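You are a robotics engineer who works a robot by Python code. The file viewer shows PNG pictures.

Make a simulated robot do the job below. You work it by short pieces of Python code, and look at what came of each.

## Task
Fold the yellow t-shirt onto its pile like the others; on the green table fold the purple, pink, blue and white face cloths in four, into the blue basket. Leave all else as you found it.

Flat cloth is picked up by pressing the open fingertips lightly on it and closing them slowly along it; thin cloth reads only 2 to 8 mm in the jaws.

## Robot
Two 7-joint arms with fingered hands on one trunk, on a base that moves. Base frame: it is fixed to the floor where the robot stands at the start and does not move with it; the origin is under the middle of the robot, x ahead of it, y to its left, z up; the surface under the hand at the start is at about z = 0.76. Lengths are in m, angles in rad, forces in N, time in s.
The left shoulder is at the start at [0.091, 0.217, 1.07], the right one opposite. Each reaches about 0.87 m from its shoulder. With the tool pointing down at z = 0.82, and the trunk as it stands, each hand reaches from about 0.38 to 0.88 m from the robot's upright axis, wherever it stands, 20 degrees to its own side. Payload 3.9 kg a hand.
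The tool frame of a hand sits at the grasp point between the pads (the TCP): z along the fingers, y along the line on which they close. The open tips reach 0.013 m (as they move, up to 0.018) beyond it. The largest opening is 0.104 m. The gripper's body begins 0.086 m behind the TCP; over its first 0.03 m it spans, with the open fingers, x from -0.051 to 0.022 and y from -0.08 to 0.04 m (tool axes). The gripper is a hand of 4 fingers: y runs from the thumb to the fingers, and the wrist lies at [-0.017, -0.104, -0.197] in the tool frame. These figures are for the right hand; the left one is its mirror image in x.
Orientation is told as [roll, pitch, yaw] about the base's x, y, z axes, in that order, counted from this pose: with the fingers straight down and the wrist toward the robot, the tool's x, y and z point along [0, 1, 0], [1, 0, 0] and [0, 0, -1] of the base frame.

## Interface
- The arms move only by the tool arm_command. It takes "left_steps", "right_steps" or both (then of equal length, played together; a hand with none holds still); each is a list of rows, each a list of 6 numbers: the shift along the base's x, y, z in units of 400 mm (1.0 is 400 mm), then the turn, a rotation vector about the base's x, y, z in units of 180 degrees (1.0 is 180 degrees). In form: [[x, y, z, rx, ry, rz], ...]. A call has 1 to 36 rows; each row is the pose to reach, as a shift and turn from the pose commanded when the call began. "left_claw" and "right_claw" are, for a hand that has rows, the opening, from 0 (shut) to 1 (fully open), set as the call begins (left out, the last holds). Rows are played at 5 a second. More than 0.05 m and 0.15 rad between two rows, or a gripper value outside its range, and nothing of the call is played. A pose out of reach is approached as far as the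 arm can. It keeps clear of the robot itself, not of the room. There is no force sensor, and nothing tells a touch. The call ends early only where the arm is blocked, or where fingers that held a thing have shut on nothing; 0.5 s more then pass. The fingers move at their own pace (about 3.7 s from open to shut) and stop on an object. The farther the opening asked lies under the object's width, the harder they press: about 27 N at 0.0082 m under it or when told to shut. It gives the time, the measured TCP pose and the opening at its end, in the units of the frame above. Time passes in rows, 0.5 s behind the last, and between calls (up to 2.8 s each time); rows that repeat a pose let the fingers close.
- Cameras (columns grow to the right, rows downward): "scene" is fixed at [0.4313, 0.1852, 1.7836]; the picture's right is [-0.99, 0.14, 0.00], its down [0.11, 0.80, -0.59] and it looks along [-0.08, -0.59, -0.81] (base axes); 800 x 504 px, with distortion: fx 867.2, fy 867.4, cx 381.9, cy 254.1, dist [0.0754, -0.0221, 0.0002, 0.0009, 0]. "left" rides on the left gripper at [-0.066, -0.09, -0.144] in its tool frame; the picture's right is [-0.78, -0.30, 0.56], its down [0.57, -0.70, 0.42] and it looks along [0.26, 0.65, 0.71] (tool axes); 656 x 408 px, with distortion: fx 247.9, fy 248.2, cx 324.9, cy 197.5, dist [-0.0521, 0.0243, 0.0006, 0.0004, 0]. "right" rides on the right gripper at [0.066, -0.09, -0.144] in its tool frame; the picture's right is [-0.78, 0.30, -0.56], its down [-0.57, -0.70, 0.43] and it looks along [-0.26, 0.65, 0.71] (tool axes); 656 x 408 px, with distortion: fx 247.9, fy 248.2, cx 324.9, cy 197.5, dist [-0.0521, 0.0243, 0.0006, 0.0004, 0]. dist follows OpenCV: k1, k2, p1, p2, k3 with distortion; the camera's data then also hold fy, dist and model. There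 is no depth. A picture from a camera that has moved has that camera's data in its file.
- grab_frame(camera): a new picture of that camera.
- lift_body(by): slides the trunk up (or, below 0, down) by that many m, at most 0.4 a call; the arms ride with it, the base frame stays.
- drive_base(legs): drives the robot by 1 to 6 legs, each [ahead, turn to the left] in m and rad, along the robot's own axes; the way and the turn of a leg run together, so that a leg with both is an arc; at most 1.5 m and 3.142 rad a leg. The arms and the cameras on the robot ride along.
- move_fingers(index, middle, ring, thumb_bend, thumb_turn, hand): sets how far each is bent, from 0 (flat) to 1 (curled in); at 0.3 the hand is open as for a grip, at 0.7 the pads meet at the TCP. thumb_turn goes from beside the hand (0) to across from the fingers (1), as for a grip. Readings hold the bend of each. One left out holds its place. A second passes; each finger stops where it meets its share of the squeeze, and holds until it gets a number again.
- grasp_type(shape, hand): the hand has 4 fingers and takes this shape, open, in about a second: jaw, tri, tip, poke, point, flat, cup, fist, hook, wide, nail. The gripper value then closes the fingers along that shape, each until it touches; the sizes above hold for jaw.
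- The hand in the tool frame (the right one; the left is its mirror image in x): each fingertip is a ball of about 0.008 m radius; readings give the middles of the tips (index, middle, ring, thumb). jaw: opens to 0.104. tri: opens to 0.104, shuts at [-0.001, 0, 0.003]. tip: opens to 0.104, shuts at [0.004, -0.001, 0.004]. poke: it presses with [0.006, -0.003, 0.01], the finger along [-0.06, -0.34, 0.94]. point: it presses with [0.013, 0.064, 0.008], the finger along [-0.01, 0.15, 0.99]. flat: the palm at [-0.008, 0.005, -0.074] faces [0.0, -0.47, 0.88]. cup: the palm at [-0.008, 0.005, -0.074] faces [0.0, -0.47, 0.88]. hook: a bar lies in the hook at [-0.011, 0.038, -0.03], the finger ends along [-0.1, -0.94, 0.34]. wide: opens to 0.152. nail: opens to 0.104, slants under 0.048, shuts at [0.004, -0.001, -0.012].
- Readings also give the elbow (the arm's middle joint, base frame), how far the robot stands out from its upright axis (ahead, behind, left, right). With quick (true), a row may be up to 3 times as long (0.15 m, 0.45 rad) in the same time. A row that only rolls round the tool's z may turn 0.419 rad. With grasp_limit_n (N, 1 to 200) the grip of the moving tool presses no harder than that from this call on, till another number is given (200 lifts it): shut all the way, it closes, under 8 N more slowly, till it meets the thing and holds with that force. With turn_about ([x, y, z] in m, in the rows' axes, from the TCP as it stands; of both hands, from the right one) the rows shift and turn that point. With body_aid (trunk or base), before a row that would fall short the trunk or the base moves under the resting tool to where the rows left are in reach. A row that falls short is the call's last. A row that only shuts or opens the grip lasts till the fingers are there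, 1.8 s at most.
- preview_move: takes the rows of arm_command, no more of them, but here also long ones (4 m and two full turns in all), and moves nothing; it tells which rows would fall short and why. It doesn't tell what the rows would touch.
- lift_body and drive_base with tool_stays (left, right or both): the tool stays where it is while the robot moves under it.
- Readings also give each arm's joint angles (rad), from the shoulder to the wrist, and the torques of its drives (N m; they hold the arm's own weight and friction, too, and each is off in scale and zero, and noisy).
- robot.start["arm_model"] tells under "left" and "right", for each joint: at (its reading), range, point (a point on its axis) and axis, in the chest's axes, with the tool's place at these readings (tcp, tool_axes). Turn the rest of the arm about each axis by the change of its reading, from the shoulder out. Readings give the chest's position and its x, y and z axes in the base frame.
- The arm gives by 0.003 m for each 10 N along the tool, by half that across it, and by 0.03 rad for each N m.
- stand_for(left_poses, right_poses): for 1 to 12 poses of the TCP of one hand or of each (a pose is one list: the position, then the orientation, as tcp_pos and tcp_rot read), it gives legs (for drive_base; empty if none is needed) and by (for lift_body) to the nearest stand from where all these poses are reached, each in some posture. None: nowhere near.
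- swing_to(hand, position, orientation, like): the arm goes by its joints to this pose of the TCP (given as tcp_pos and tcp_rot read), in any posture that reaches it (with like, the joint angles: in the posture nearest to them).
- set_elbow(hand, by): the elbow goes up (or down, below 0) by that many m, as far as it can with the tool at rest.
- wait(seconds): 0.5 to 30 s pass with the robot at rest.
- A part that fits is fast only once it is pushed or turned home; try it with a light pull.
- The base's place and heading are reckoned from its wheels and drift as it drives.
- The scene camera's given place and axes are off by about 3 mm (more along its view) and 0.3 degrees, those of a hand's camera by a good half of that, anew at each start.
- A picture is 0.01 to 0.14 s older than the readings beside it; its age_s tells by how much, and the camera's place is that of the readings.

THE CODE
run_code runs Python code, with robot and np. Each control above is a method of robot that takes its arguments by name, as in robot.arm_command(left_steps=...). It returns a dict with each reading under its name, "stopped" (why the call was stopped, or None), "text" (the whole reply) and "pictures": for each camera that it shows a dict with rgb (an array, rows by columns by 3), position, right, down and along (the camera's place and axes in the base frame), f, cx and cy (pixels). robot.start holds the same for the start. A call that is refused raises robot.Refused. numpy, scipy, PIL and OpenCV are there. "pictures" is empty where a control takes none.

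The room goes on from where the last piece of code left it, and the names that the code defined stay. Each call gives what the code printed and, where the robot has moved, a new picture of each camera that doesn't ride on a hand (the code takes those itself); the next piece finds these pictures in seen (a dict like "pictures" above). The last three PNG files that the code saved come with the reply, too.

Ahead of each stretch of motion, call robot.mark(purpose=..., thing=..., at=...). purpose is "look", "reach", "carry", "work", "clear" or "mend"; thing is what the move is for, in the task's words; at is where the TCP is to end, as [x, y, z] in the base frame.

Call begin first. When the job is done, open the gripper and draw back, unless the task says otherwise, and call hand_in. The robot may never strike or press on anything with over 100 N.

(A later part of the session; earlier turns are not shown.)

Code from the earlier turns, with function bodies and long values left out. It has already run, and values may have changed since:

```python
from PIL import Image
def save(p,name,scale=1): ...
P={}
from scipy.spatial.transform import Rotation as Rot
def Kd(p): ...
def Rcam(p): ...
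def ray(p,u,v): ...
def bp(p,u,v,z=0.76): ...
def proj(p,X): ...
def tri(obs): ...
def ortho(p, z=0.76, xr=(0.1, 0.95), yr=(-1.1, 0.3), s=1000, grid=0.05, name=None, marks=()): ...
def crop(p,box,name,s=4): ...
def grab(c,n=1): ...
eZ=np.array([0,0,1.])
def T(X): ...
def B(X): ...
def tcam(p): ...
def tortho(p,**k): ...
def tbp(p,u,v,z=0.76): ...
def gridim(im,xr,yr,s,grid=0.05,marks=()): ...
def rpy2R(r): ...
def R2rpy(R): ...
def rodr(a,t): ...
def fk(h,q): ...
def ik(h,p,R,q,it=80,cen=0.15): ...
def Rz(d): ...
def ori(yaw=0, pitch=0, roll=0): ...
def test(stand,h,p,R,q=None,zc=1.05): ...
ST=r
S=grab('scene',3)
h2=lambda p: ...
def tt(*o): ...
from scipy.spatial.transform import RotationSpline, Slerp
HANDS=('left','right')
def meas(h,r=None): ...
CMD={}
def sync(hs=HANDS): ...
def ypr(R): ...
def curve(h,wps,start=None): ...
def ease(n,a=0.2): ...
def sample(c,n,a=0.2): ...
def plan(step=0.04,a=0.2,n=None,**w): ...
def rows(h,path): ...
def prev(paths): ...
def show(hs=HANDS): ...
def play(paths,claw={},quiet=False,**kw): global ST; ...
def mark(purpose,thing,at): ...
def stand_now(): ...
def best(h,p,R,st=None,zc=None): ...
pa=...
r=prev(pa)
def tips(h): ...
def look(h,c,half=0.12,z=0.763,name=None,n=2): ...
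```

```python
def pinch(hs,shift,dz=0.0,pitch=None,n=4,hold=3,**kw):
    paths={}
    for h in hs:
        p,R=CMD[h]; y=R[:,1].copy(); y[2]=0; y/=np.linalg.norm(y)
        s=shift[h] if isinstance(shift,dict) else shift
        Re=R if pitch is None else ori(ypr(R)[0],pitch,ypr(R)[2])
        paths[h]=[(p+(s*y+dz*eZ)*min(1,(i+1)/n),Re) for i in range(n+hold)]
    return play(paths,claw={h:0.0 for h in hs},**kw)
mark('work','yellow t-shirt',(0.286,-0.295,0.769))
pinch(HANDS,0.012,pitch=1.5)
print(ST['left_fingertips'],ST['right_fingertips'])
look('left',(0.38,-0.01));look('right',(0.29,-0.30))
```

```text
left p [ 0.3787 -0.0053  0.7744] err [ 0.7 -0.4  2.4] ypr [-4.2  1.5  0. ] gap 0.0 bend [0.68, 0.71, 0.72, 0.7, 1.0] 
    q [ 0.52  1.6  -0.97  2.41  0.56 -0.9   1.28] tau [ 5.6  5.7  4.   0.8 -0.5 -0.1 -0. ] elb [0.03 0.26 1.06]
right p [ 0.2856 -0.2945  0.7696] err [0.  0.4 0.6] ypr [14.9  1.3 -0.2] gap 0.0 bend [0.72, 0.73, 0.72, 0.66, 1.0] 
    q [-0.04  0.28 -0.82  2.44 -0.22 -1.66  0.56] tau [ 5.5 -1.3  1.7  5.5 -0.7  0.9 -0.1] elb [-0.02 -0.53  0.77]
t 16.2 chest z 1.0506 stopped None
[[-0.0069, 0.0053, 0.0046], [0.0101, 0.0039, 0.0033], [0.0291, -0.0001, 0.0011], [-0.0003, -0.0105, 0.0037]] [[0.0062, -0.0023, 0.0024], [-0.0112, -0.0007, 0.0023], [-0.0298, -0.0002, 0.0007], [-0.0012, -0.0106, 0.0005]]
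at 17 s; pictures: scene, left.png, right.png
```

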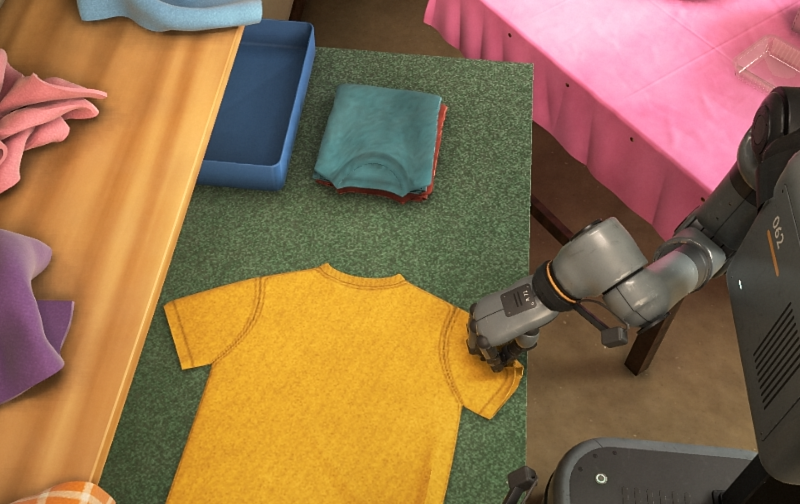

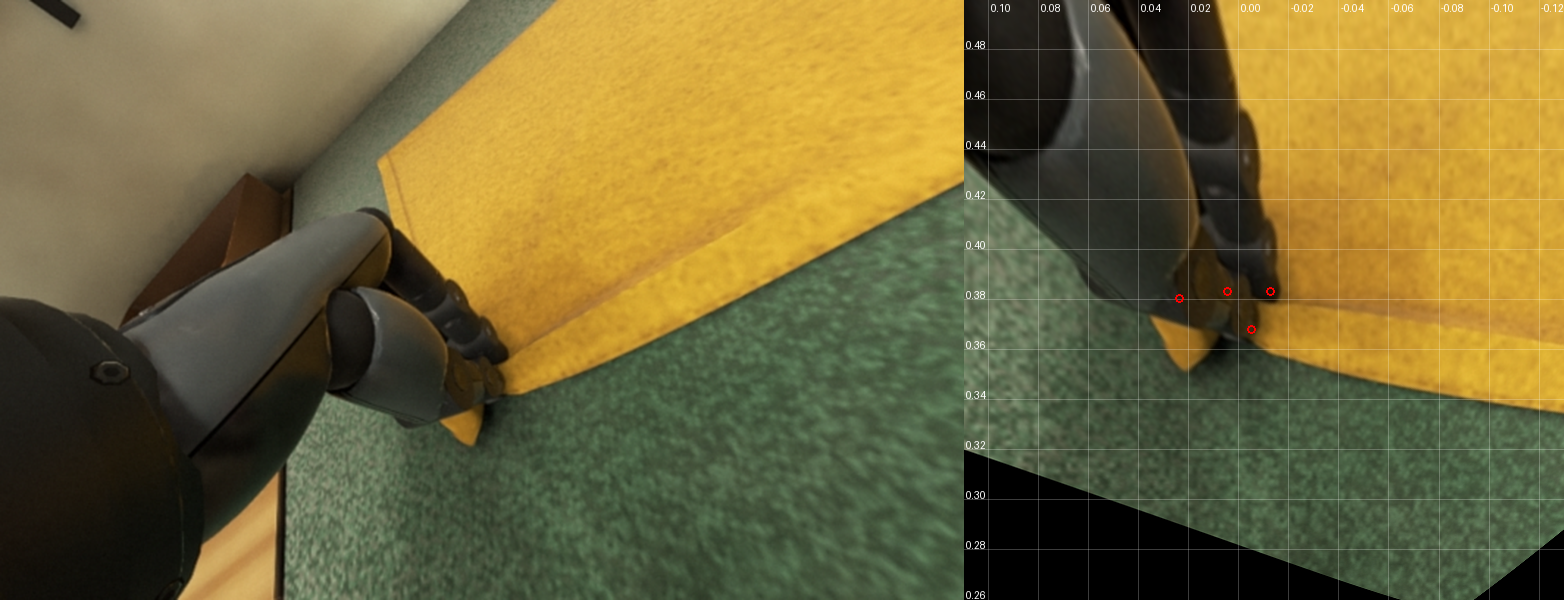

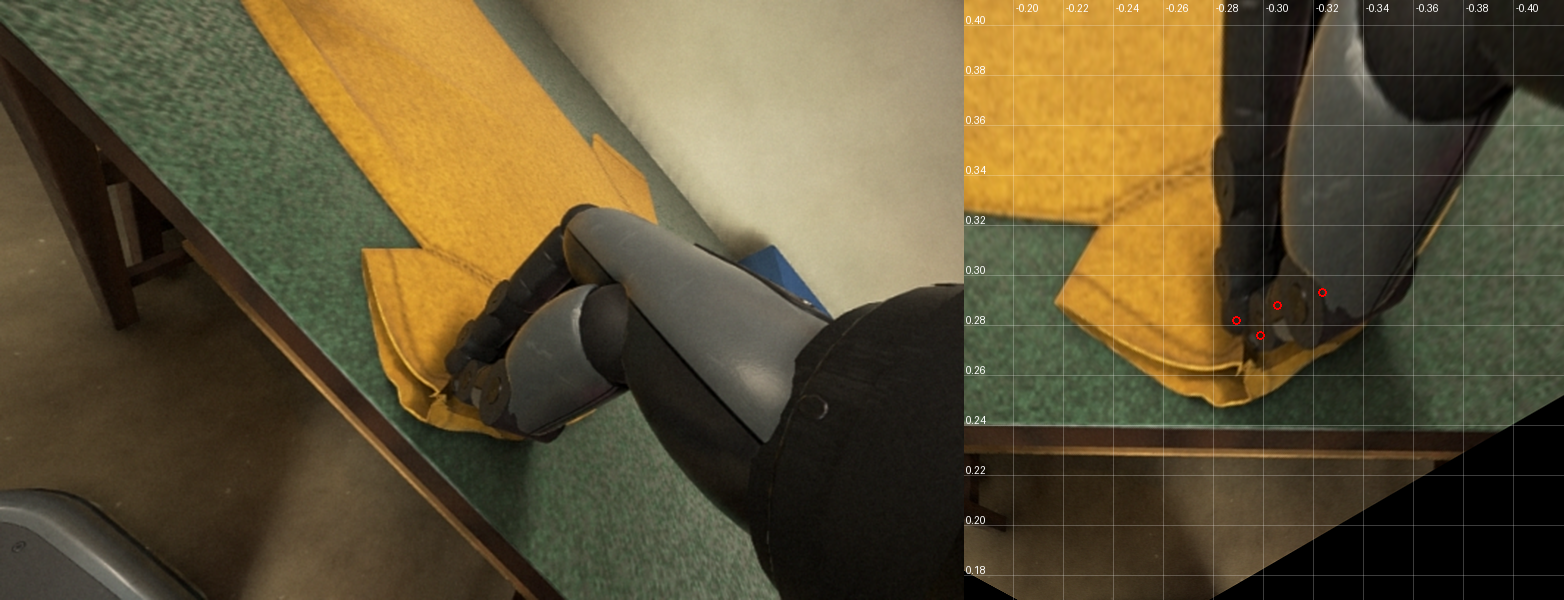

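```python
nS=np.array([0.998,-0.06,0]);nS/=np.linalg.norm(nS)
def arc(p0,p1,H,th0,th1,n,R0_=None,R1_=None,a=0.2):
    p0=np.array(p0,float);p1=np.array(p1,float);out=[]
    sl=Slerp([0,1],Rot.from_matrix(np.array([R0_,R1_ if R1_ is not None else R0_])))
    for e in ease(n,a):
        th=np.radians(th0+(th1-th0)*e); s=(1-np.cos(th))/2
        out.append((p0+(p1-p0)*s+H*np.sin(th)*eZ,sl(np.clip(th/np.pi,0,1)).as_matrix()))
    return out
A={'left':(CMD['left'][0].copy(),CMD['left'][0]+0.079*nS+0.012*eZ,0.036,CMD['left'][1]),'right':(CMD['right'][0].copy(),CMD['right'][0]+0.226*nS+0.016*eZ,0.095,CMD['right'][1])}
pa={h:arc(*A[h][:3],0,90,9,A[h][3]) for h in A}
prev({h:arc(*A[h][:3],0,180,18,A[h][3]) for h in A})
mark('work','yellow t-shirt',A['right'][1])
play(pa)
print(ST['left_fingertips'],ST['right_fingertips'])
look('left',(0.42,-0.04),0.15);look('right',(0.40,-0.30),0.15)
```

```text
preview 18 rows: every row is in reach
left fingertips at the last pose, as now bent (base frame): [[0.443, -0.131, 0.779], [0.447, -0.114, 0.78], [0.449, -0.095, 0.783], [0.434, -0.12, 0.781]]
right fingertips at the last pose, as now bent (base frame): [[0.416, -0.419, 0.782], [0.416, -0.437, 0.783], [0.419, -0.455, 0.785], [0.41, -0.428, 0.784]]
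left p [ 0.4175 -0.0062  0.8144] err [0.1 1.  0.4] ypr [-4.1  1.3 -0.1] gap 0.0 bend [0.69, 0.71, 0.72, 0.7, 1.0] 
    q [ 0.67  1.54 -0.92  2.34  0.78 -0.98  1.15] tau [ 7.8  5.4  5.9  0.3 -1.7  0.5  0. ] elb [0.05 0.25 1.06]
right p [ 0.3985 -0.3005  0.8726] err [0.1 1.2 0.6] ypr [15.1  1.4  0.1] gap 0.0007 bend [0.72, 0.72, 0.71, 0.67, 1.0] 
    q [ 0.46  0.21 -0.5   2.24  0.16 -1.88  0.52] tau [12.  -0.3  3.8  4.4 -0.6  1.  -0.1] elb [ 0.13 -0.5   0.81]
t 18.8 chest z 1.0506 stopped None
[[-0.0073, 0.003, 0.0042], [0.0108, 0.0048, 0.0034], [0.0291, -0.0001, 0.0011], [0.0022, -0.0052, 0.0037]] [[0.0075, 0.0017, 0.0034], [-0.0113, 0.0019, 0.0033], [-0.0299, 0.0035, 0.0002], [-0.0023, -0.0041, -0.0012]]
at 19 s; pictures: scene, left.png, right.png
```

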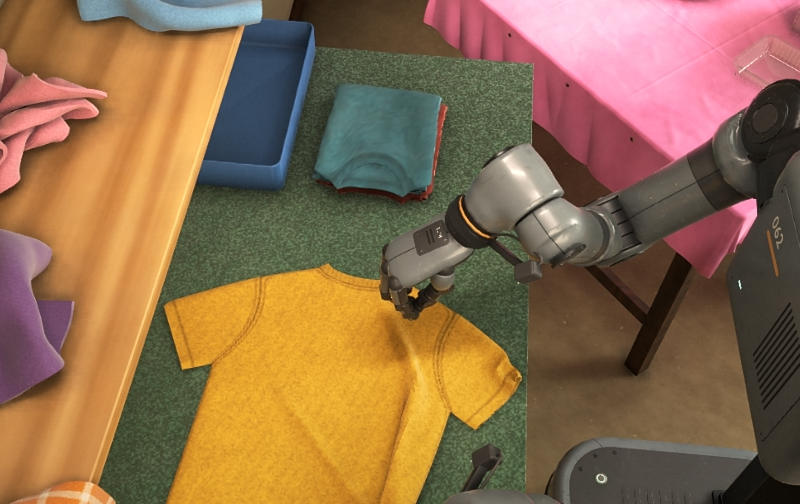

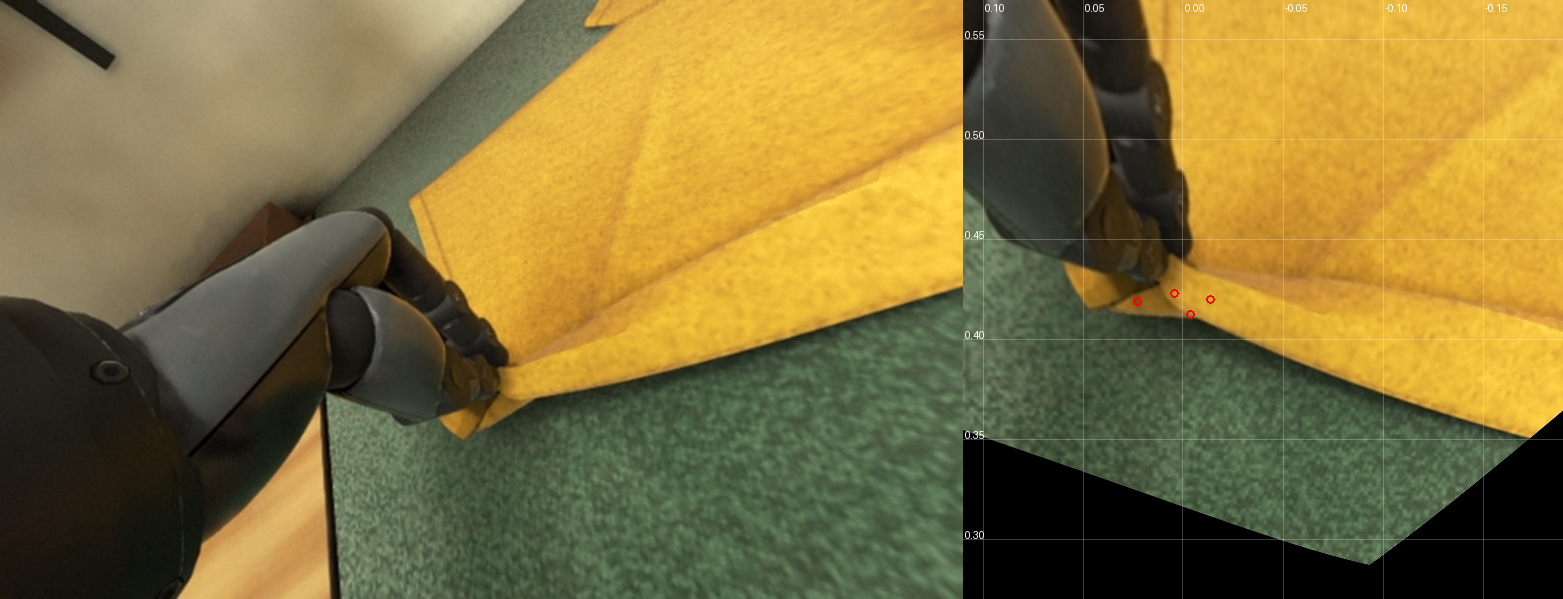

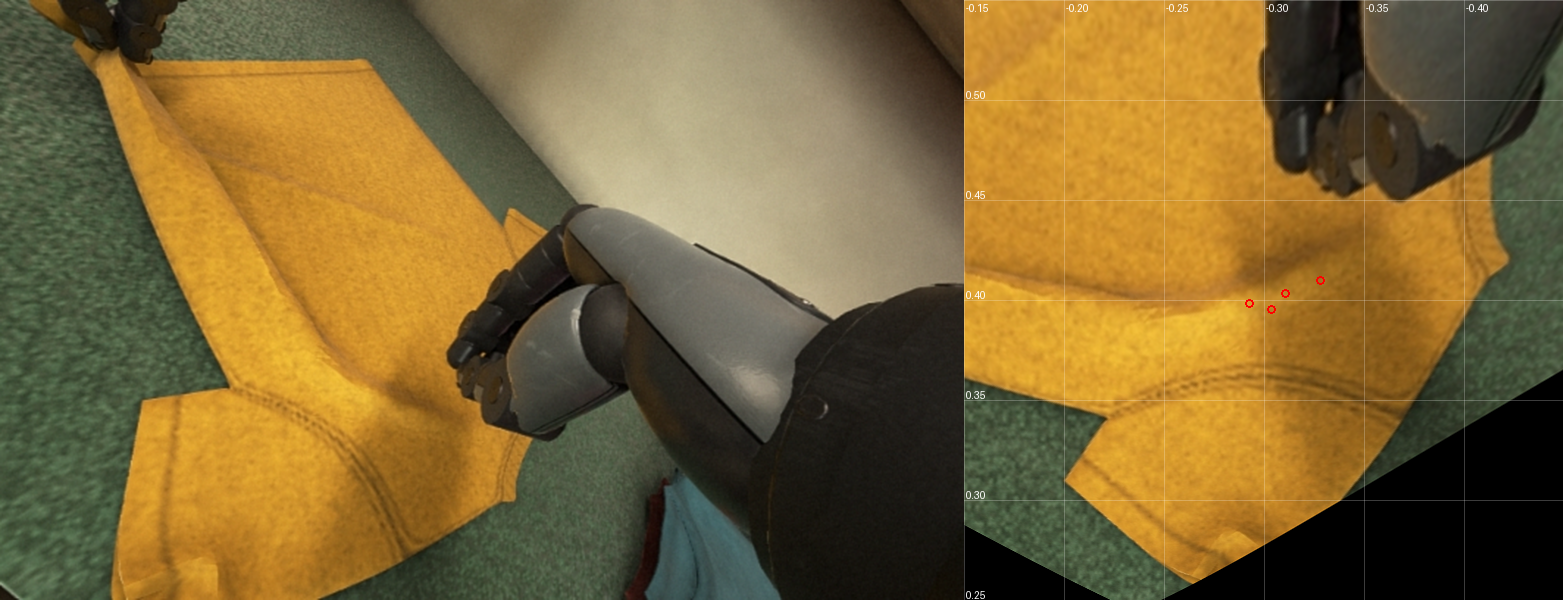

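```python
def sview(c,half=0.15,z=0.762,name='a.png',n=3,marks=(),px=900):
    global S
    S=grab('scene',n)
    hx,hy=(half,half) if np.isscalar(half) else half
    tortho(S,z=z,xr=(c[0]-hx,c[0]+hx),yr=(c[1]-hy,c[1]+hy),s=px/2/hx,grid=0.02 if hx<0.16 else 0.05,name=name,marks=marks)
sview((0.34,-0.29),0.14)
pr=grab('right',3);crop(pr,(200,130,440,408),'b.png',4)
pl=grab('left',3);crop(pl,(240,170,440,330),'c.png',6)
```

```text
at 19 s; pictures: a.png, b.png, c.png
```

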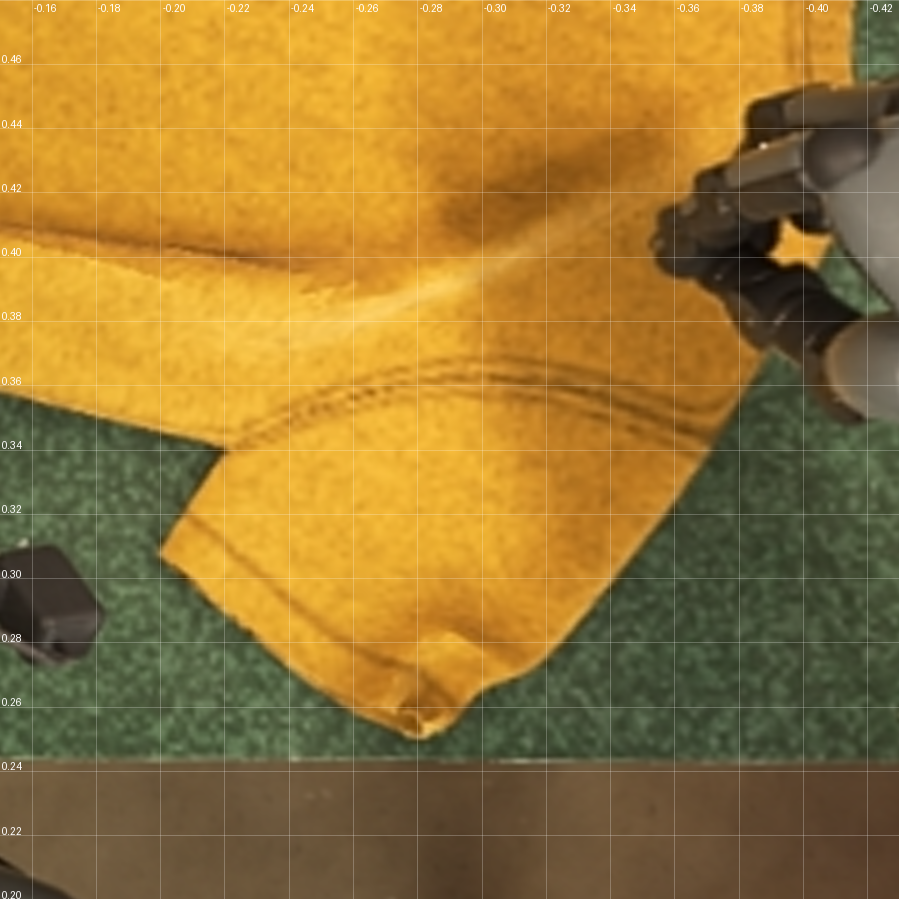

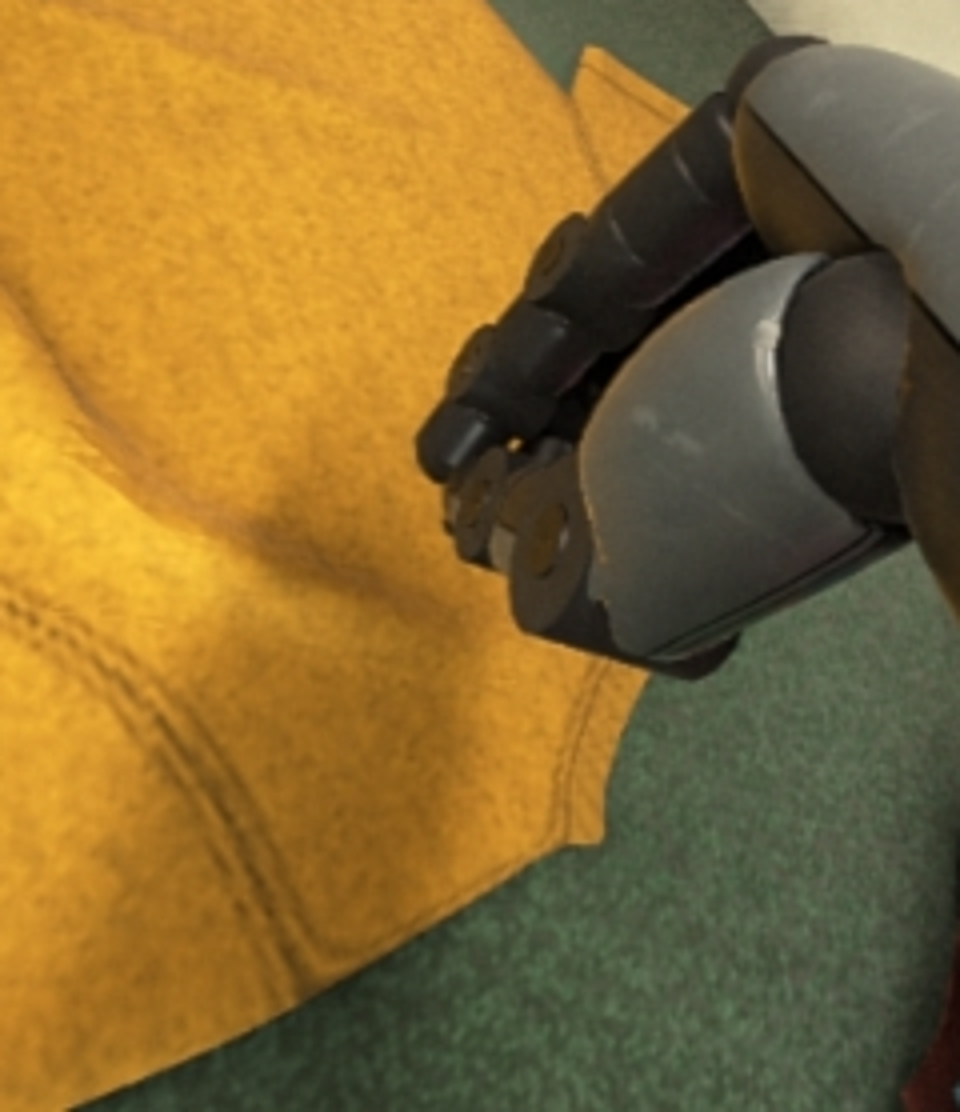

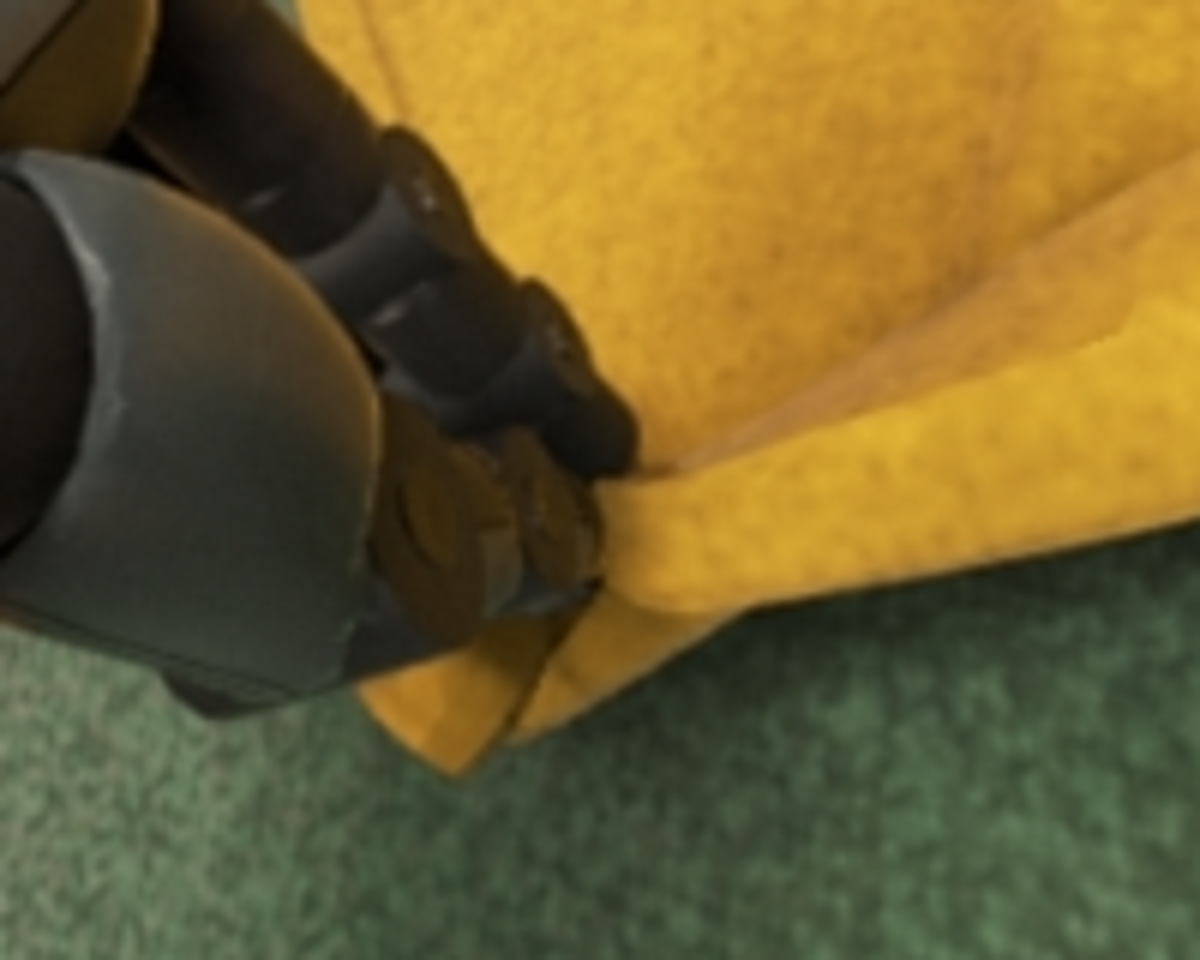

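```python
mark('mend','yellow t-shirt',(0.277,-0.277,0.772))
ST=robot.grasp_type(shape='tip',hand='right'); print(ST['right_fingertips'],ST['right_bend'])
pa=plan(step=0.016,right=[((0.30,-0.282,0.83),ori(24)),((0.277,-0.277,0.795),ori(25))])
prev(pa)
play(pa,claw=dict(right=0.34))
print(ST['right_fingertips'],tips('right'))
look('right',(0.30,-0.28))
```

```text
[[0.0117, 0.0538, 0.0036], [-0.0113, -0.005, -0.0428], [-0.0297, -0.0089, -0.0519], [-0.001, -0.0602, 0.0006]] [0.33, 0.91, 0.94, 0.35, 0.98]
preview 12 rows: every row is in reach
right fingertips at the last pose, as now bent (base frame): [[0.251, -0.315, 0.791], [0.197, -0.348, 0.839], [0.197, -0.368, 0.848], [0.14, -0.349, 0.794]]
right p [ 0.2766 -0.2763  0.7948] err [-0.4  0.7 -0.2] ypr [24.9  0.1  0.1] gap 0.0362 bend [0.57, 0.93, 0.95, 0.56, 1.0] 
    q [ 0.1   0.35 -0.82  2.5  -0.01 -1.73  0.54] tau [ 7.  -1.1  2.9  5.  -0.6  0.9 -0.1] elb [ 0.02 -0.55  0.77]
t 23.0 chest z 1.0506 stopped None
[[0.0095, 0.0252, 0.0041], [-0.0106, -0.0037, -0.0445], [-0.0293, -0.0069, -0.0542], [0.0, -0.0255, 0.0025]] [[ 0.2955 -0.2571  0.7908]
 [ 0.2777 -0.2876  0.8393]
 [ 0.2826 -0.3059  0.8489]
 [ 0.2535 -0.2871  0.7922]]
at 23 s; pictures: scene, right.png
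```

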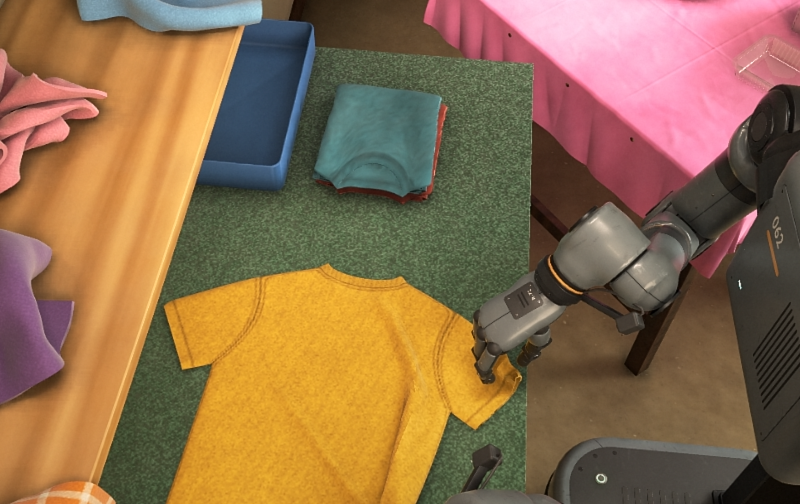

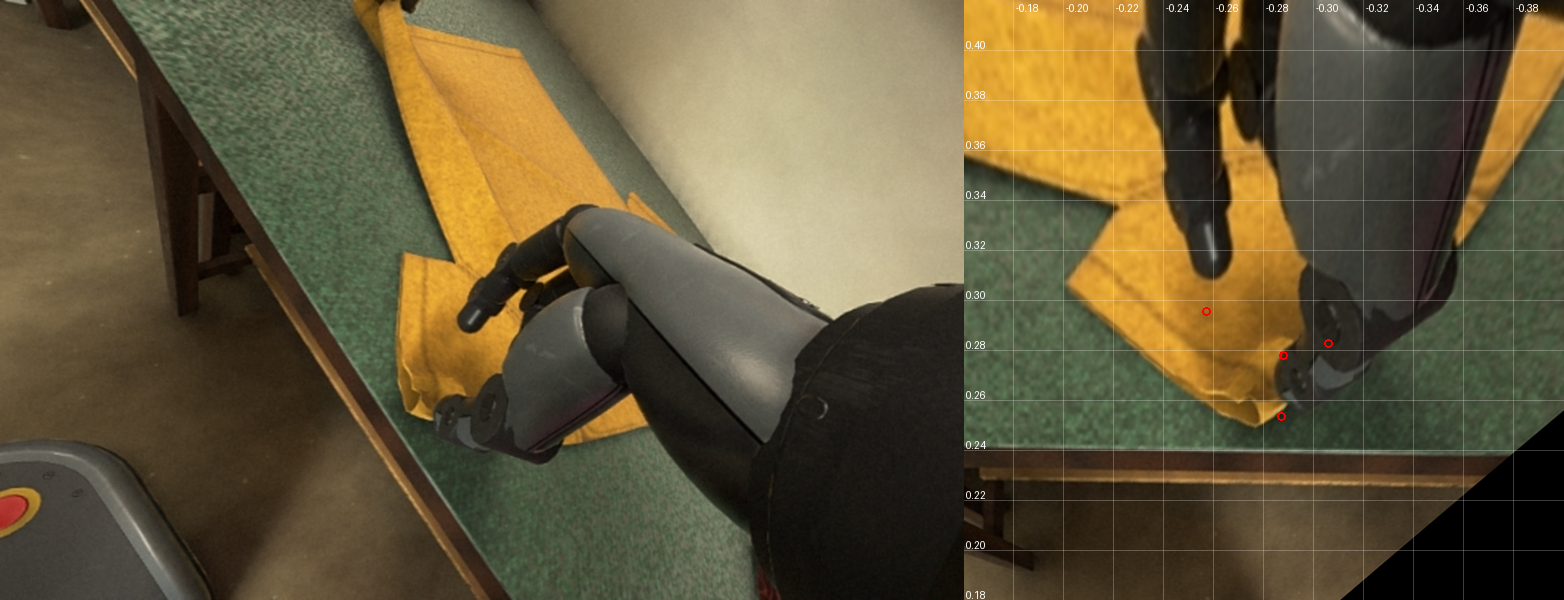

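```python
play(plan(step=0.008,right=[((0.277,-0.282,0.769),ori(25,1.5))]))
pinch(['right'],0.015,n=5,hold=4,grasp_limit_n=8)
print(ST['right_fingertips'])
look('right',(0.30,-0.28))
crop(P['right'],(230,180,430,340),'c.png',5)
```

```text
right p [ 0.2765 -0.2813  0.7701] err [-0.5  0.7  1.1] ypr [25.   1.4  0.1] gap 0.0365 bend [0.57, 0.93, 0.95, 0.57, 1.0] 
    q [ 0.02  0.4  -0.83  2.49 -0.04 -1.6   0.53] tau [ 5.6 -0.5  2.9  5.4 -0.5  0.5 -0.1] elb [-0.   -0.57  0.78]
t 24.1 chest z 1.0507 stopped None
right p [ 0.2903 -0.2751  0.7705] err [-0.3  0.6  1.5] ypr [25.   1.5  0.2] gap 0.0 bend [0.68, 0.93, 0.95, 0.7, 1.0] 
    q [ 0.06  0.38 -0.82  2.44 -0.02 -1.61  0.53] tau [ 5.8 -0.3  3.1  4.7 -0.5  0.4 -0.2] elb [ 0.01 -0.56  0.78]
t 26.5 chest z 1.0506 stopped None
[[0.0072, 0.007, 0.0049], [-0.0106, -0.0037, -0.0445], [-0.0293, -0.0069, -0.0542], [-0.0013, -0.0086, 0.004]]
at 27 s; pictures: scene, right.png, c.png
```

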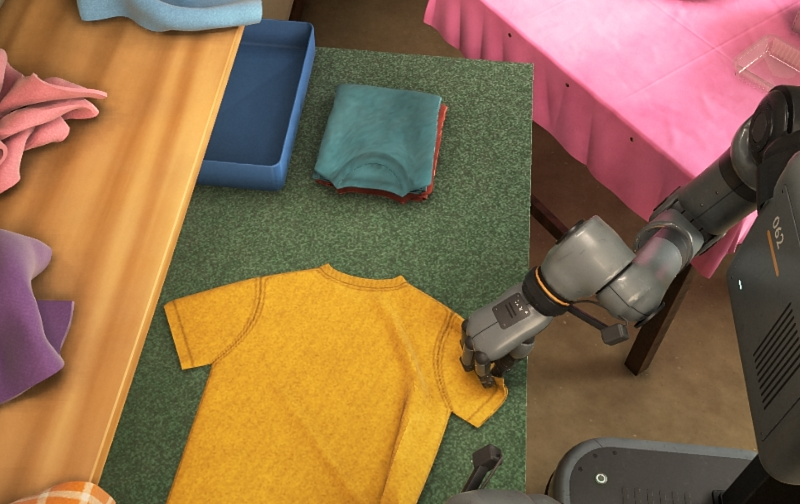

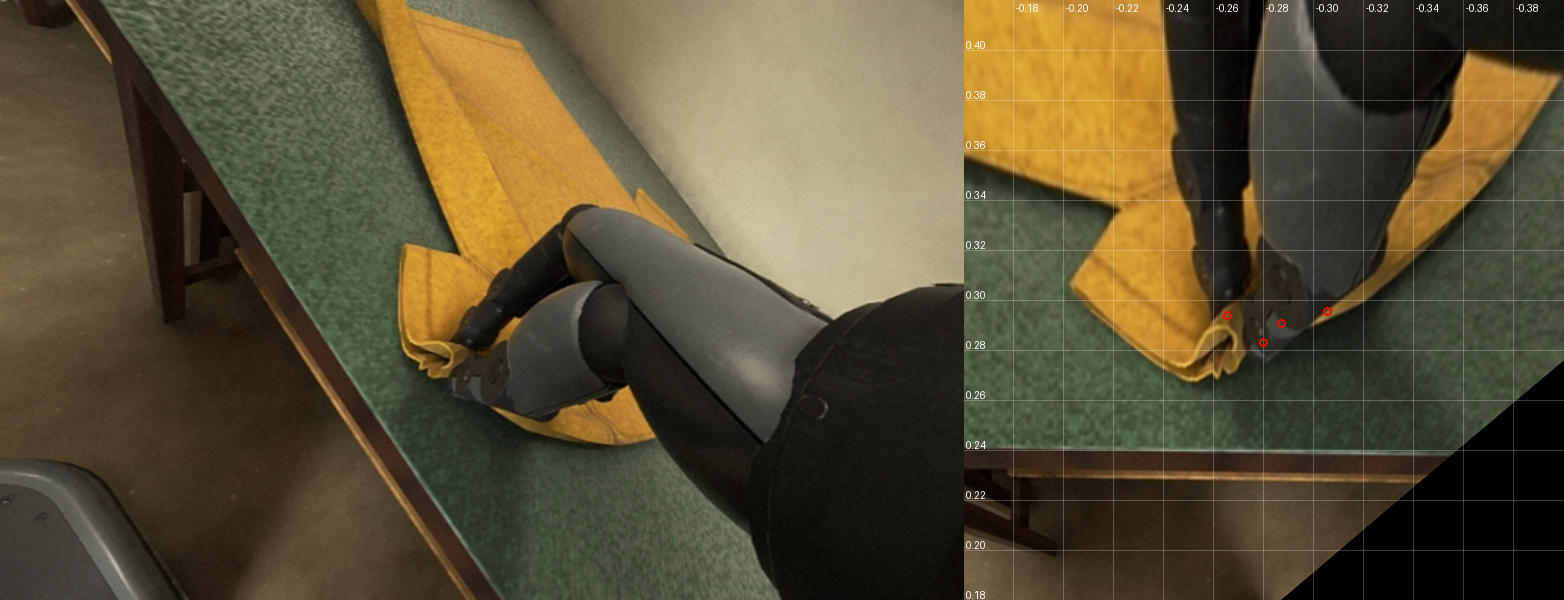

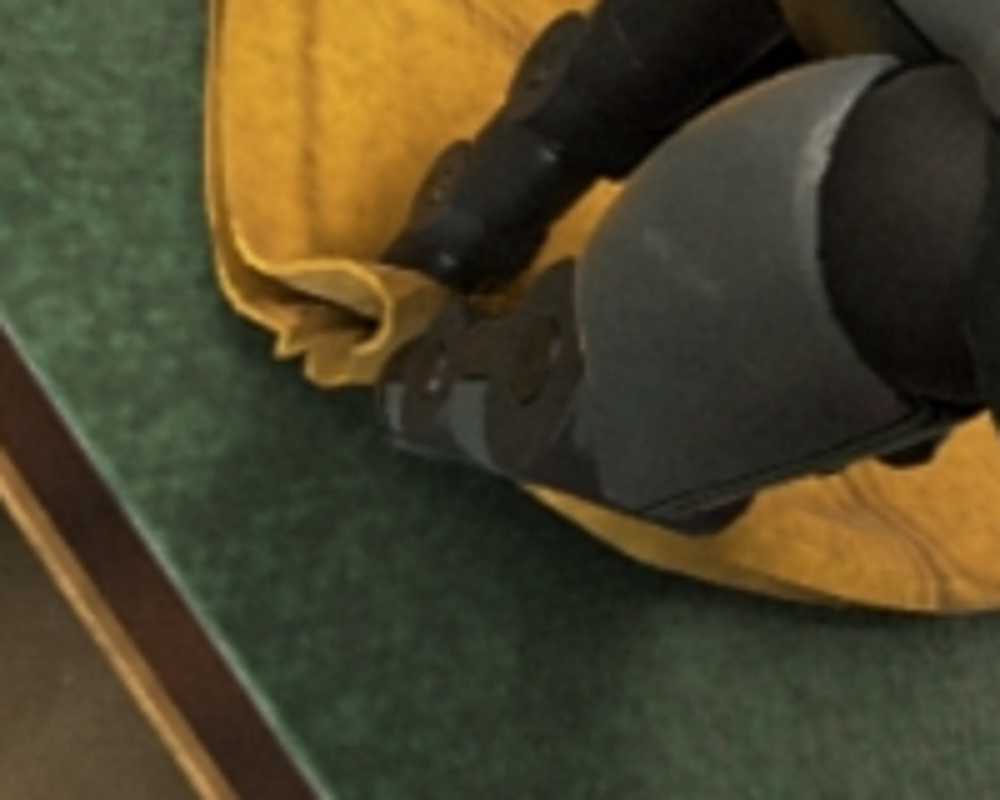

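```python
mark('work','yellow t-shirt',(0.522,-0.303,0.787))
A['right']=(CMD['right'][0].copy(),np.array([0.522,-0.303,0.787]),0.105,CMD['right'][1])
play({'right':arc(*A['right'][:3],0,90,9,CMD['right'][1],ori(5,1.5))})
print(ST['right_fingertips'])
look('left',(0.42,-0.1),0.2);look('right',(0.40,-0.30),0.15)
```

```text
right p [ 0.407  -0.2886  0.8835] err [0.7 0.8 0.5] ypr [15.   1.6  0. ] gap 0.0 bend [0.68, 1.0, 1.0, 0.7, 1.0] 
    q [ 0.54  0.24 -0.52  2.2   0.21 -1.88  0.58] tau [12.6 -0.2  4.8  4.2 -0.6  0.9 -0.1] elb [ 0.15 -0.51  0.82]
t 28.9 chest z 1.0501 stopped None
[[0.0072, 0.0068, 0.005], [-0.0108, -0.0019, -0.0575], [-0.0298, -0.005, -0.0637], [-0.0011, -0.0055, 0.0034]]
at 29 s; pictures: scene, left.png, right.png
```

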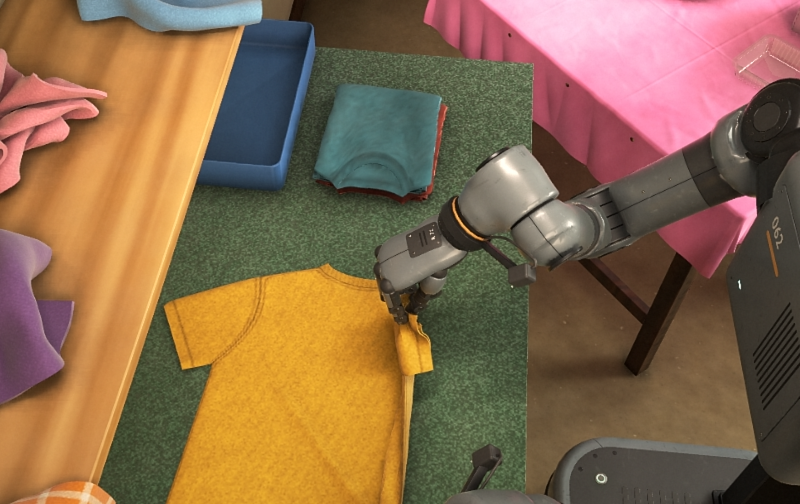

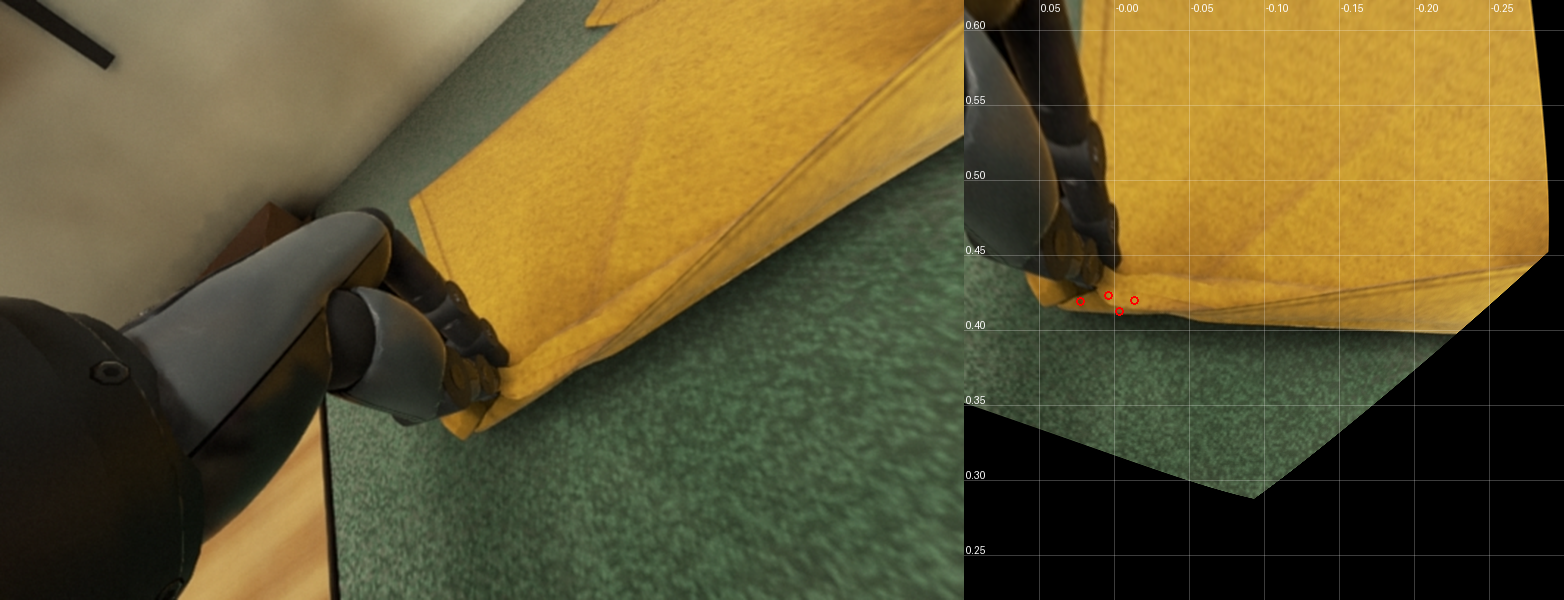

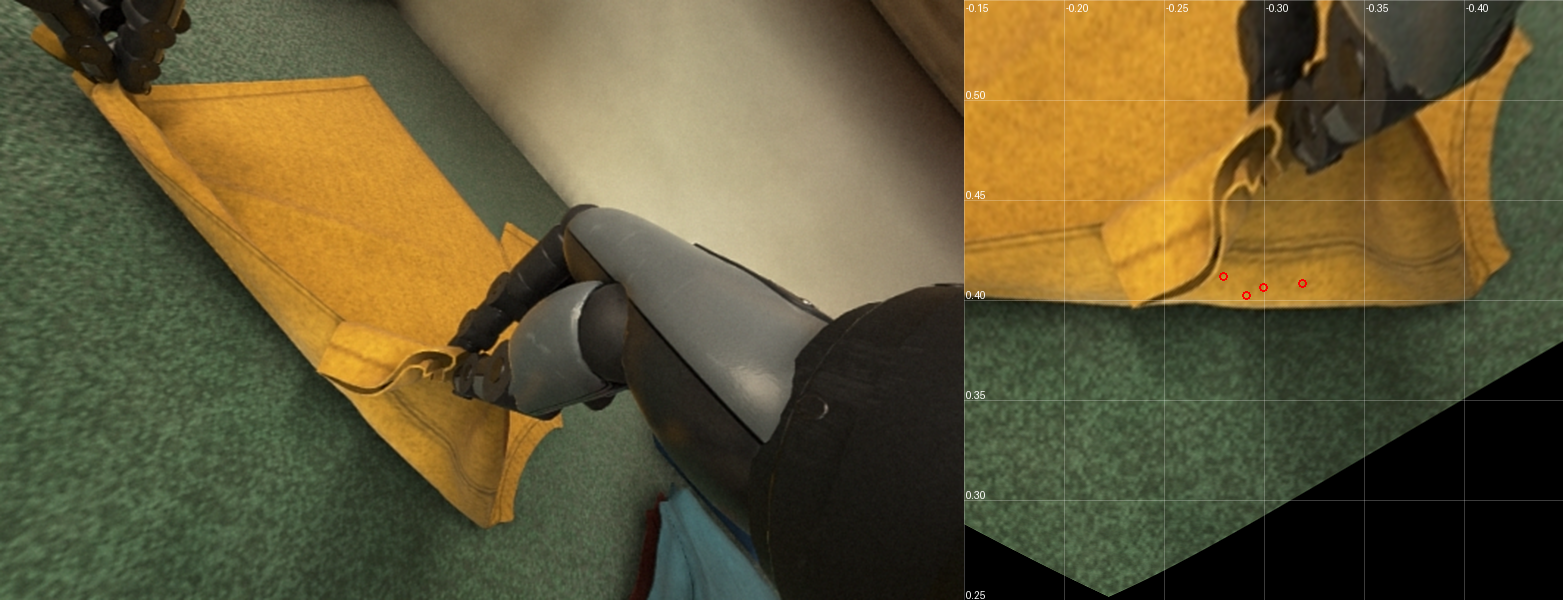

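```python
pa={'left':arc(*A['left'][:3],90,180,9,A['left'][3]),'right':arc(*A['right'][:3],90,180,9,ori(25,1.5),ori(5,1.5))}
play(pa)
look('left',(0.45,-0.1),0.2);look('right',(0.46,-0.30),0.15)
sview((0.48,-0.27),(0.2,0.22))
```

```text
left p [ 0.4565 -0.0087  0.7843] err [-0.3  0.9  0.3] ypr [-4.1  1.3 -0.1] gap 0.0 bend [0.7, 0.71, 0.72, 0.7, 1.0] 
    q [ 0.72  1.39 -1.    2.17  0.72 -0.97  1.11] tau [ 8.6  5.7  6.1  0.3 -1.6  0.4  0.1] elb [0.08 0.24 1.02]
right p [ 0.522  -0.3023  0.7872] err [0.  0.7 0.2] ypr [ 5.2  1.7 -0.2] gap 0.0 bend [0.69, 1.0, 1.0, 0.7, 1.0] 
    q [ 0.57  0.24 -0.52  1.73  0.12 -1.51  0.65] tau [16.1 -0.1  5.2  5.3 -0.8  0.8 -0.1] elb [ 0.16 -0.5   0.83]
t 31.3 chest z 1.0505 stopped None
at 31 s; pictures: scene, left.png, right.png, a.png
```

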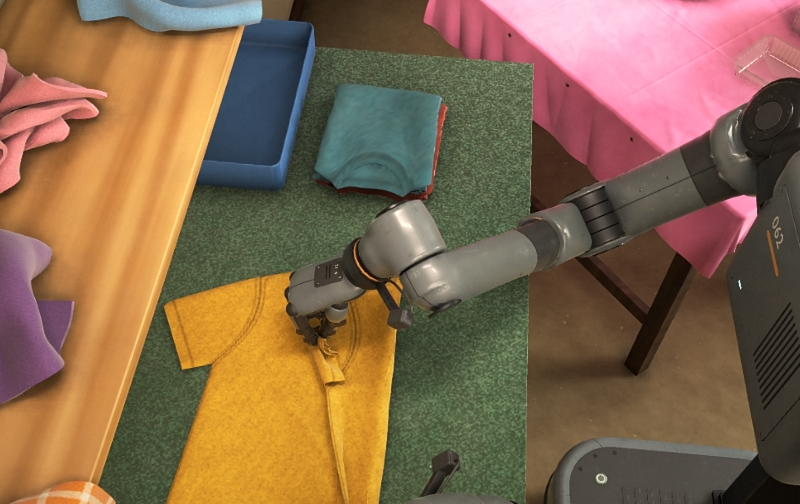

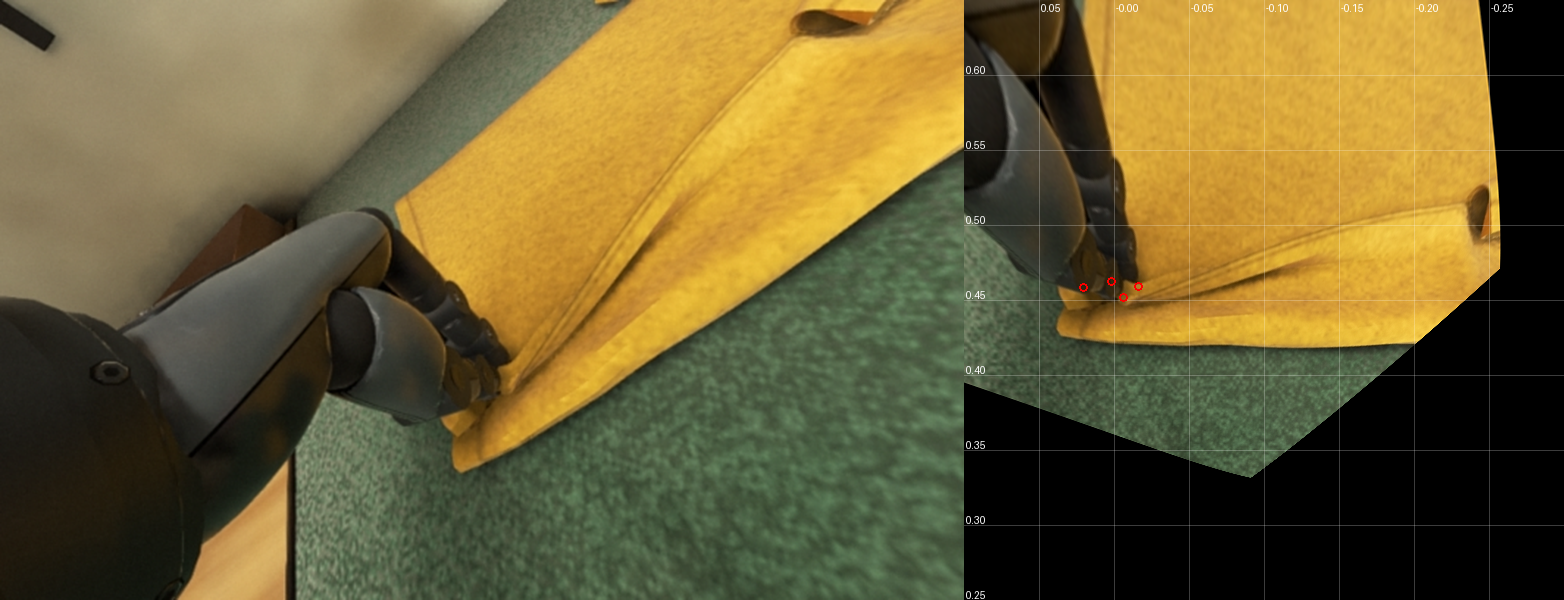

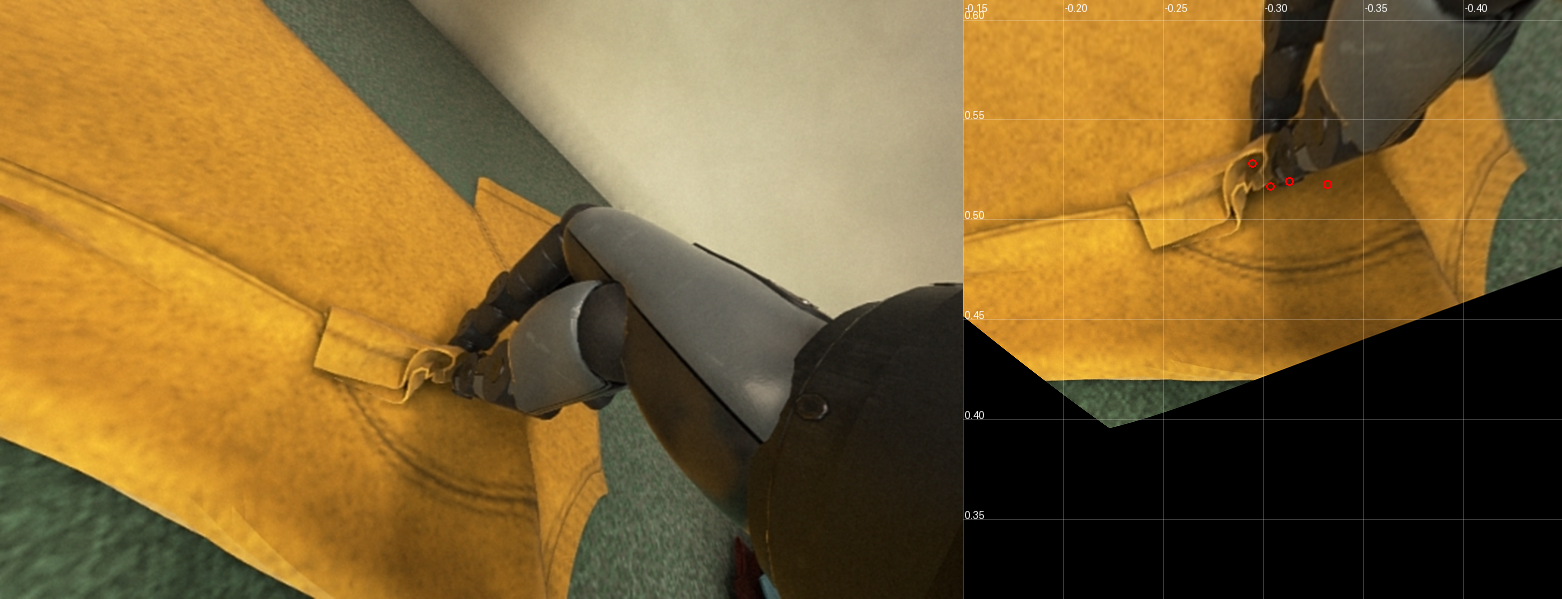

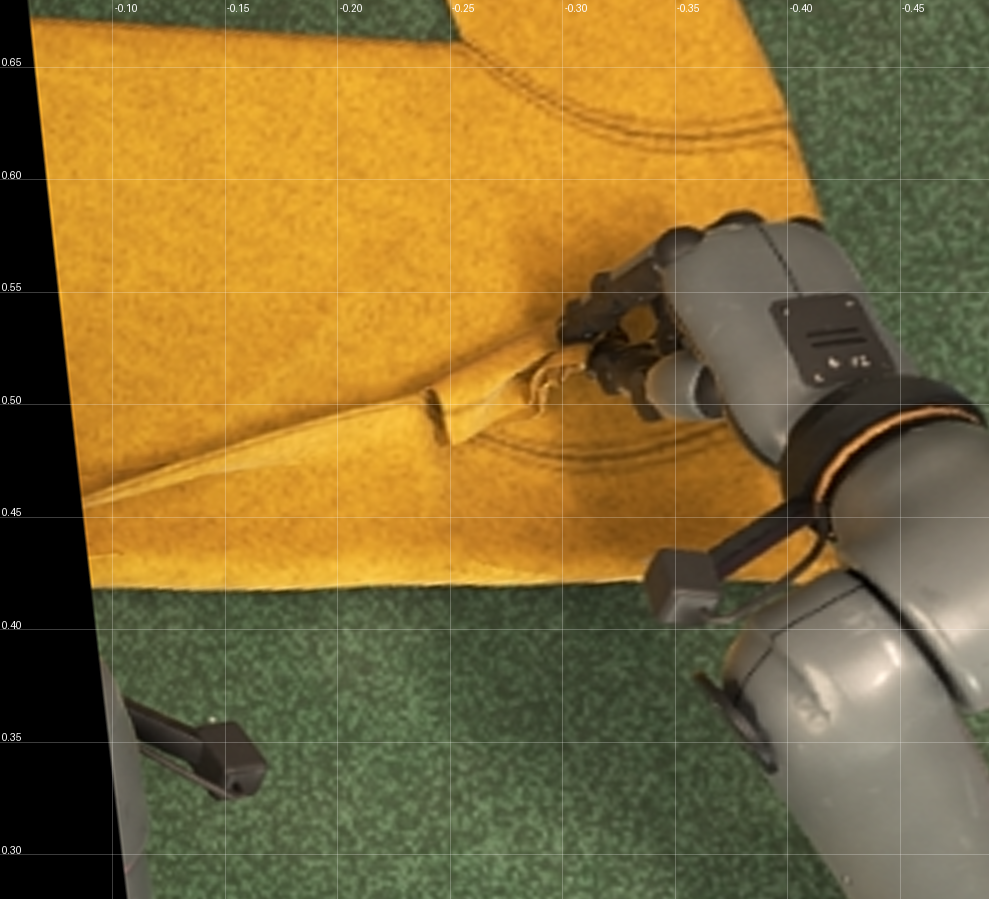

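```python
mark('work','yellow t-shirt',(0.478,-0.30,0.79))
play(plan(step=0.012,left=[((0.451,-0.009,0.787),None)],right=[((0.49,-0.301,0.815),None),((0.478,-0.30,0.792),ori(0,1.5))]))
look('left',(0.45,-0.1),0.2);look('right',(0.46,-0.30),0.15)
sview((0.48,-0.27),(0.2,0.22))
```

```text
left p [ 0.4504 -0.0085  0.7871] err [-0.6  0.5  0.1] ypr [-4.1  1.3 -0.1] gap 0.0 bend [0.7, 0.71, 0.72, 0.7, 1.0] 
    q [ 0.71  1.41 -0.99  2.19  0.72 -0.97  1.12] tau [ 8.   5.8  6.7  0.8 -1.7  0.4  0. ] elb [0.08 0.24 1.03]
right p [ 0.4782 -0.2987  0.792 ] err [0.2 1.3 0. ] ypr [ 0.1  1.3 -0.1] gap 0.0 bend [0.69, 1.0, 1.0, 0.7, 1.0] 
    q [ 0.49  0.22 -0.57  1.87  0.01 -1.64  0.74] tau [14.4 -0.9  4.6  5.2 -0.8  0.8 -0. ] elb [ 0.13 -0.5   0.81]
t 33.4 chest z 1.0505 stopped None
at 34 s; pictures: scene, left.png, right.png, a.png
```

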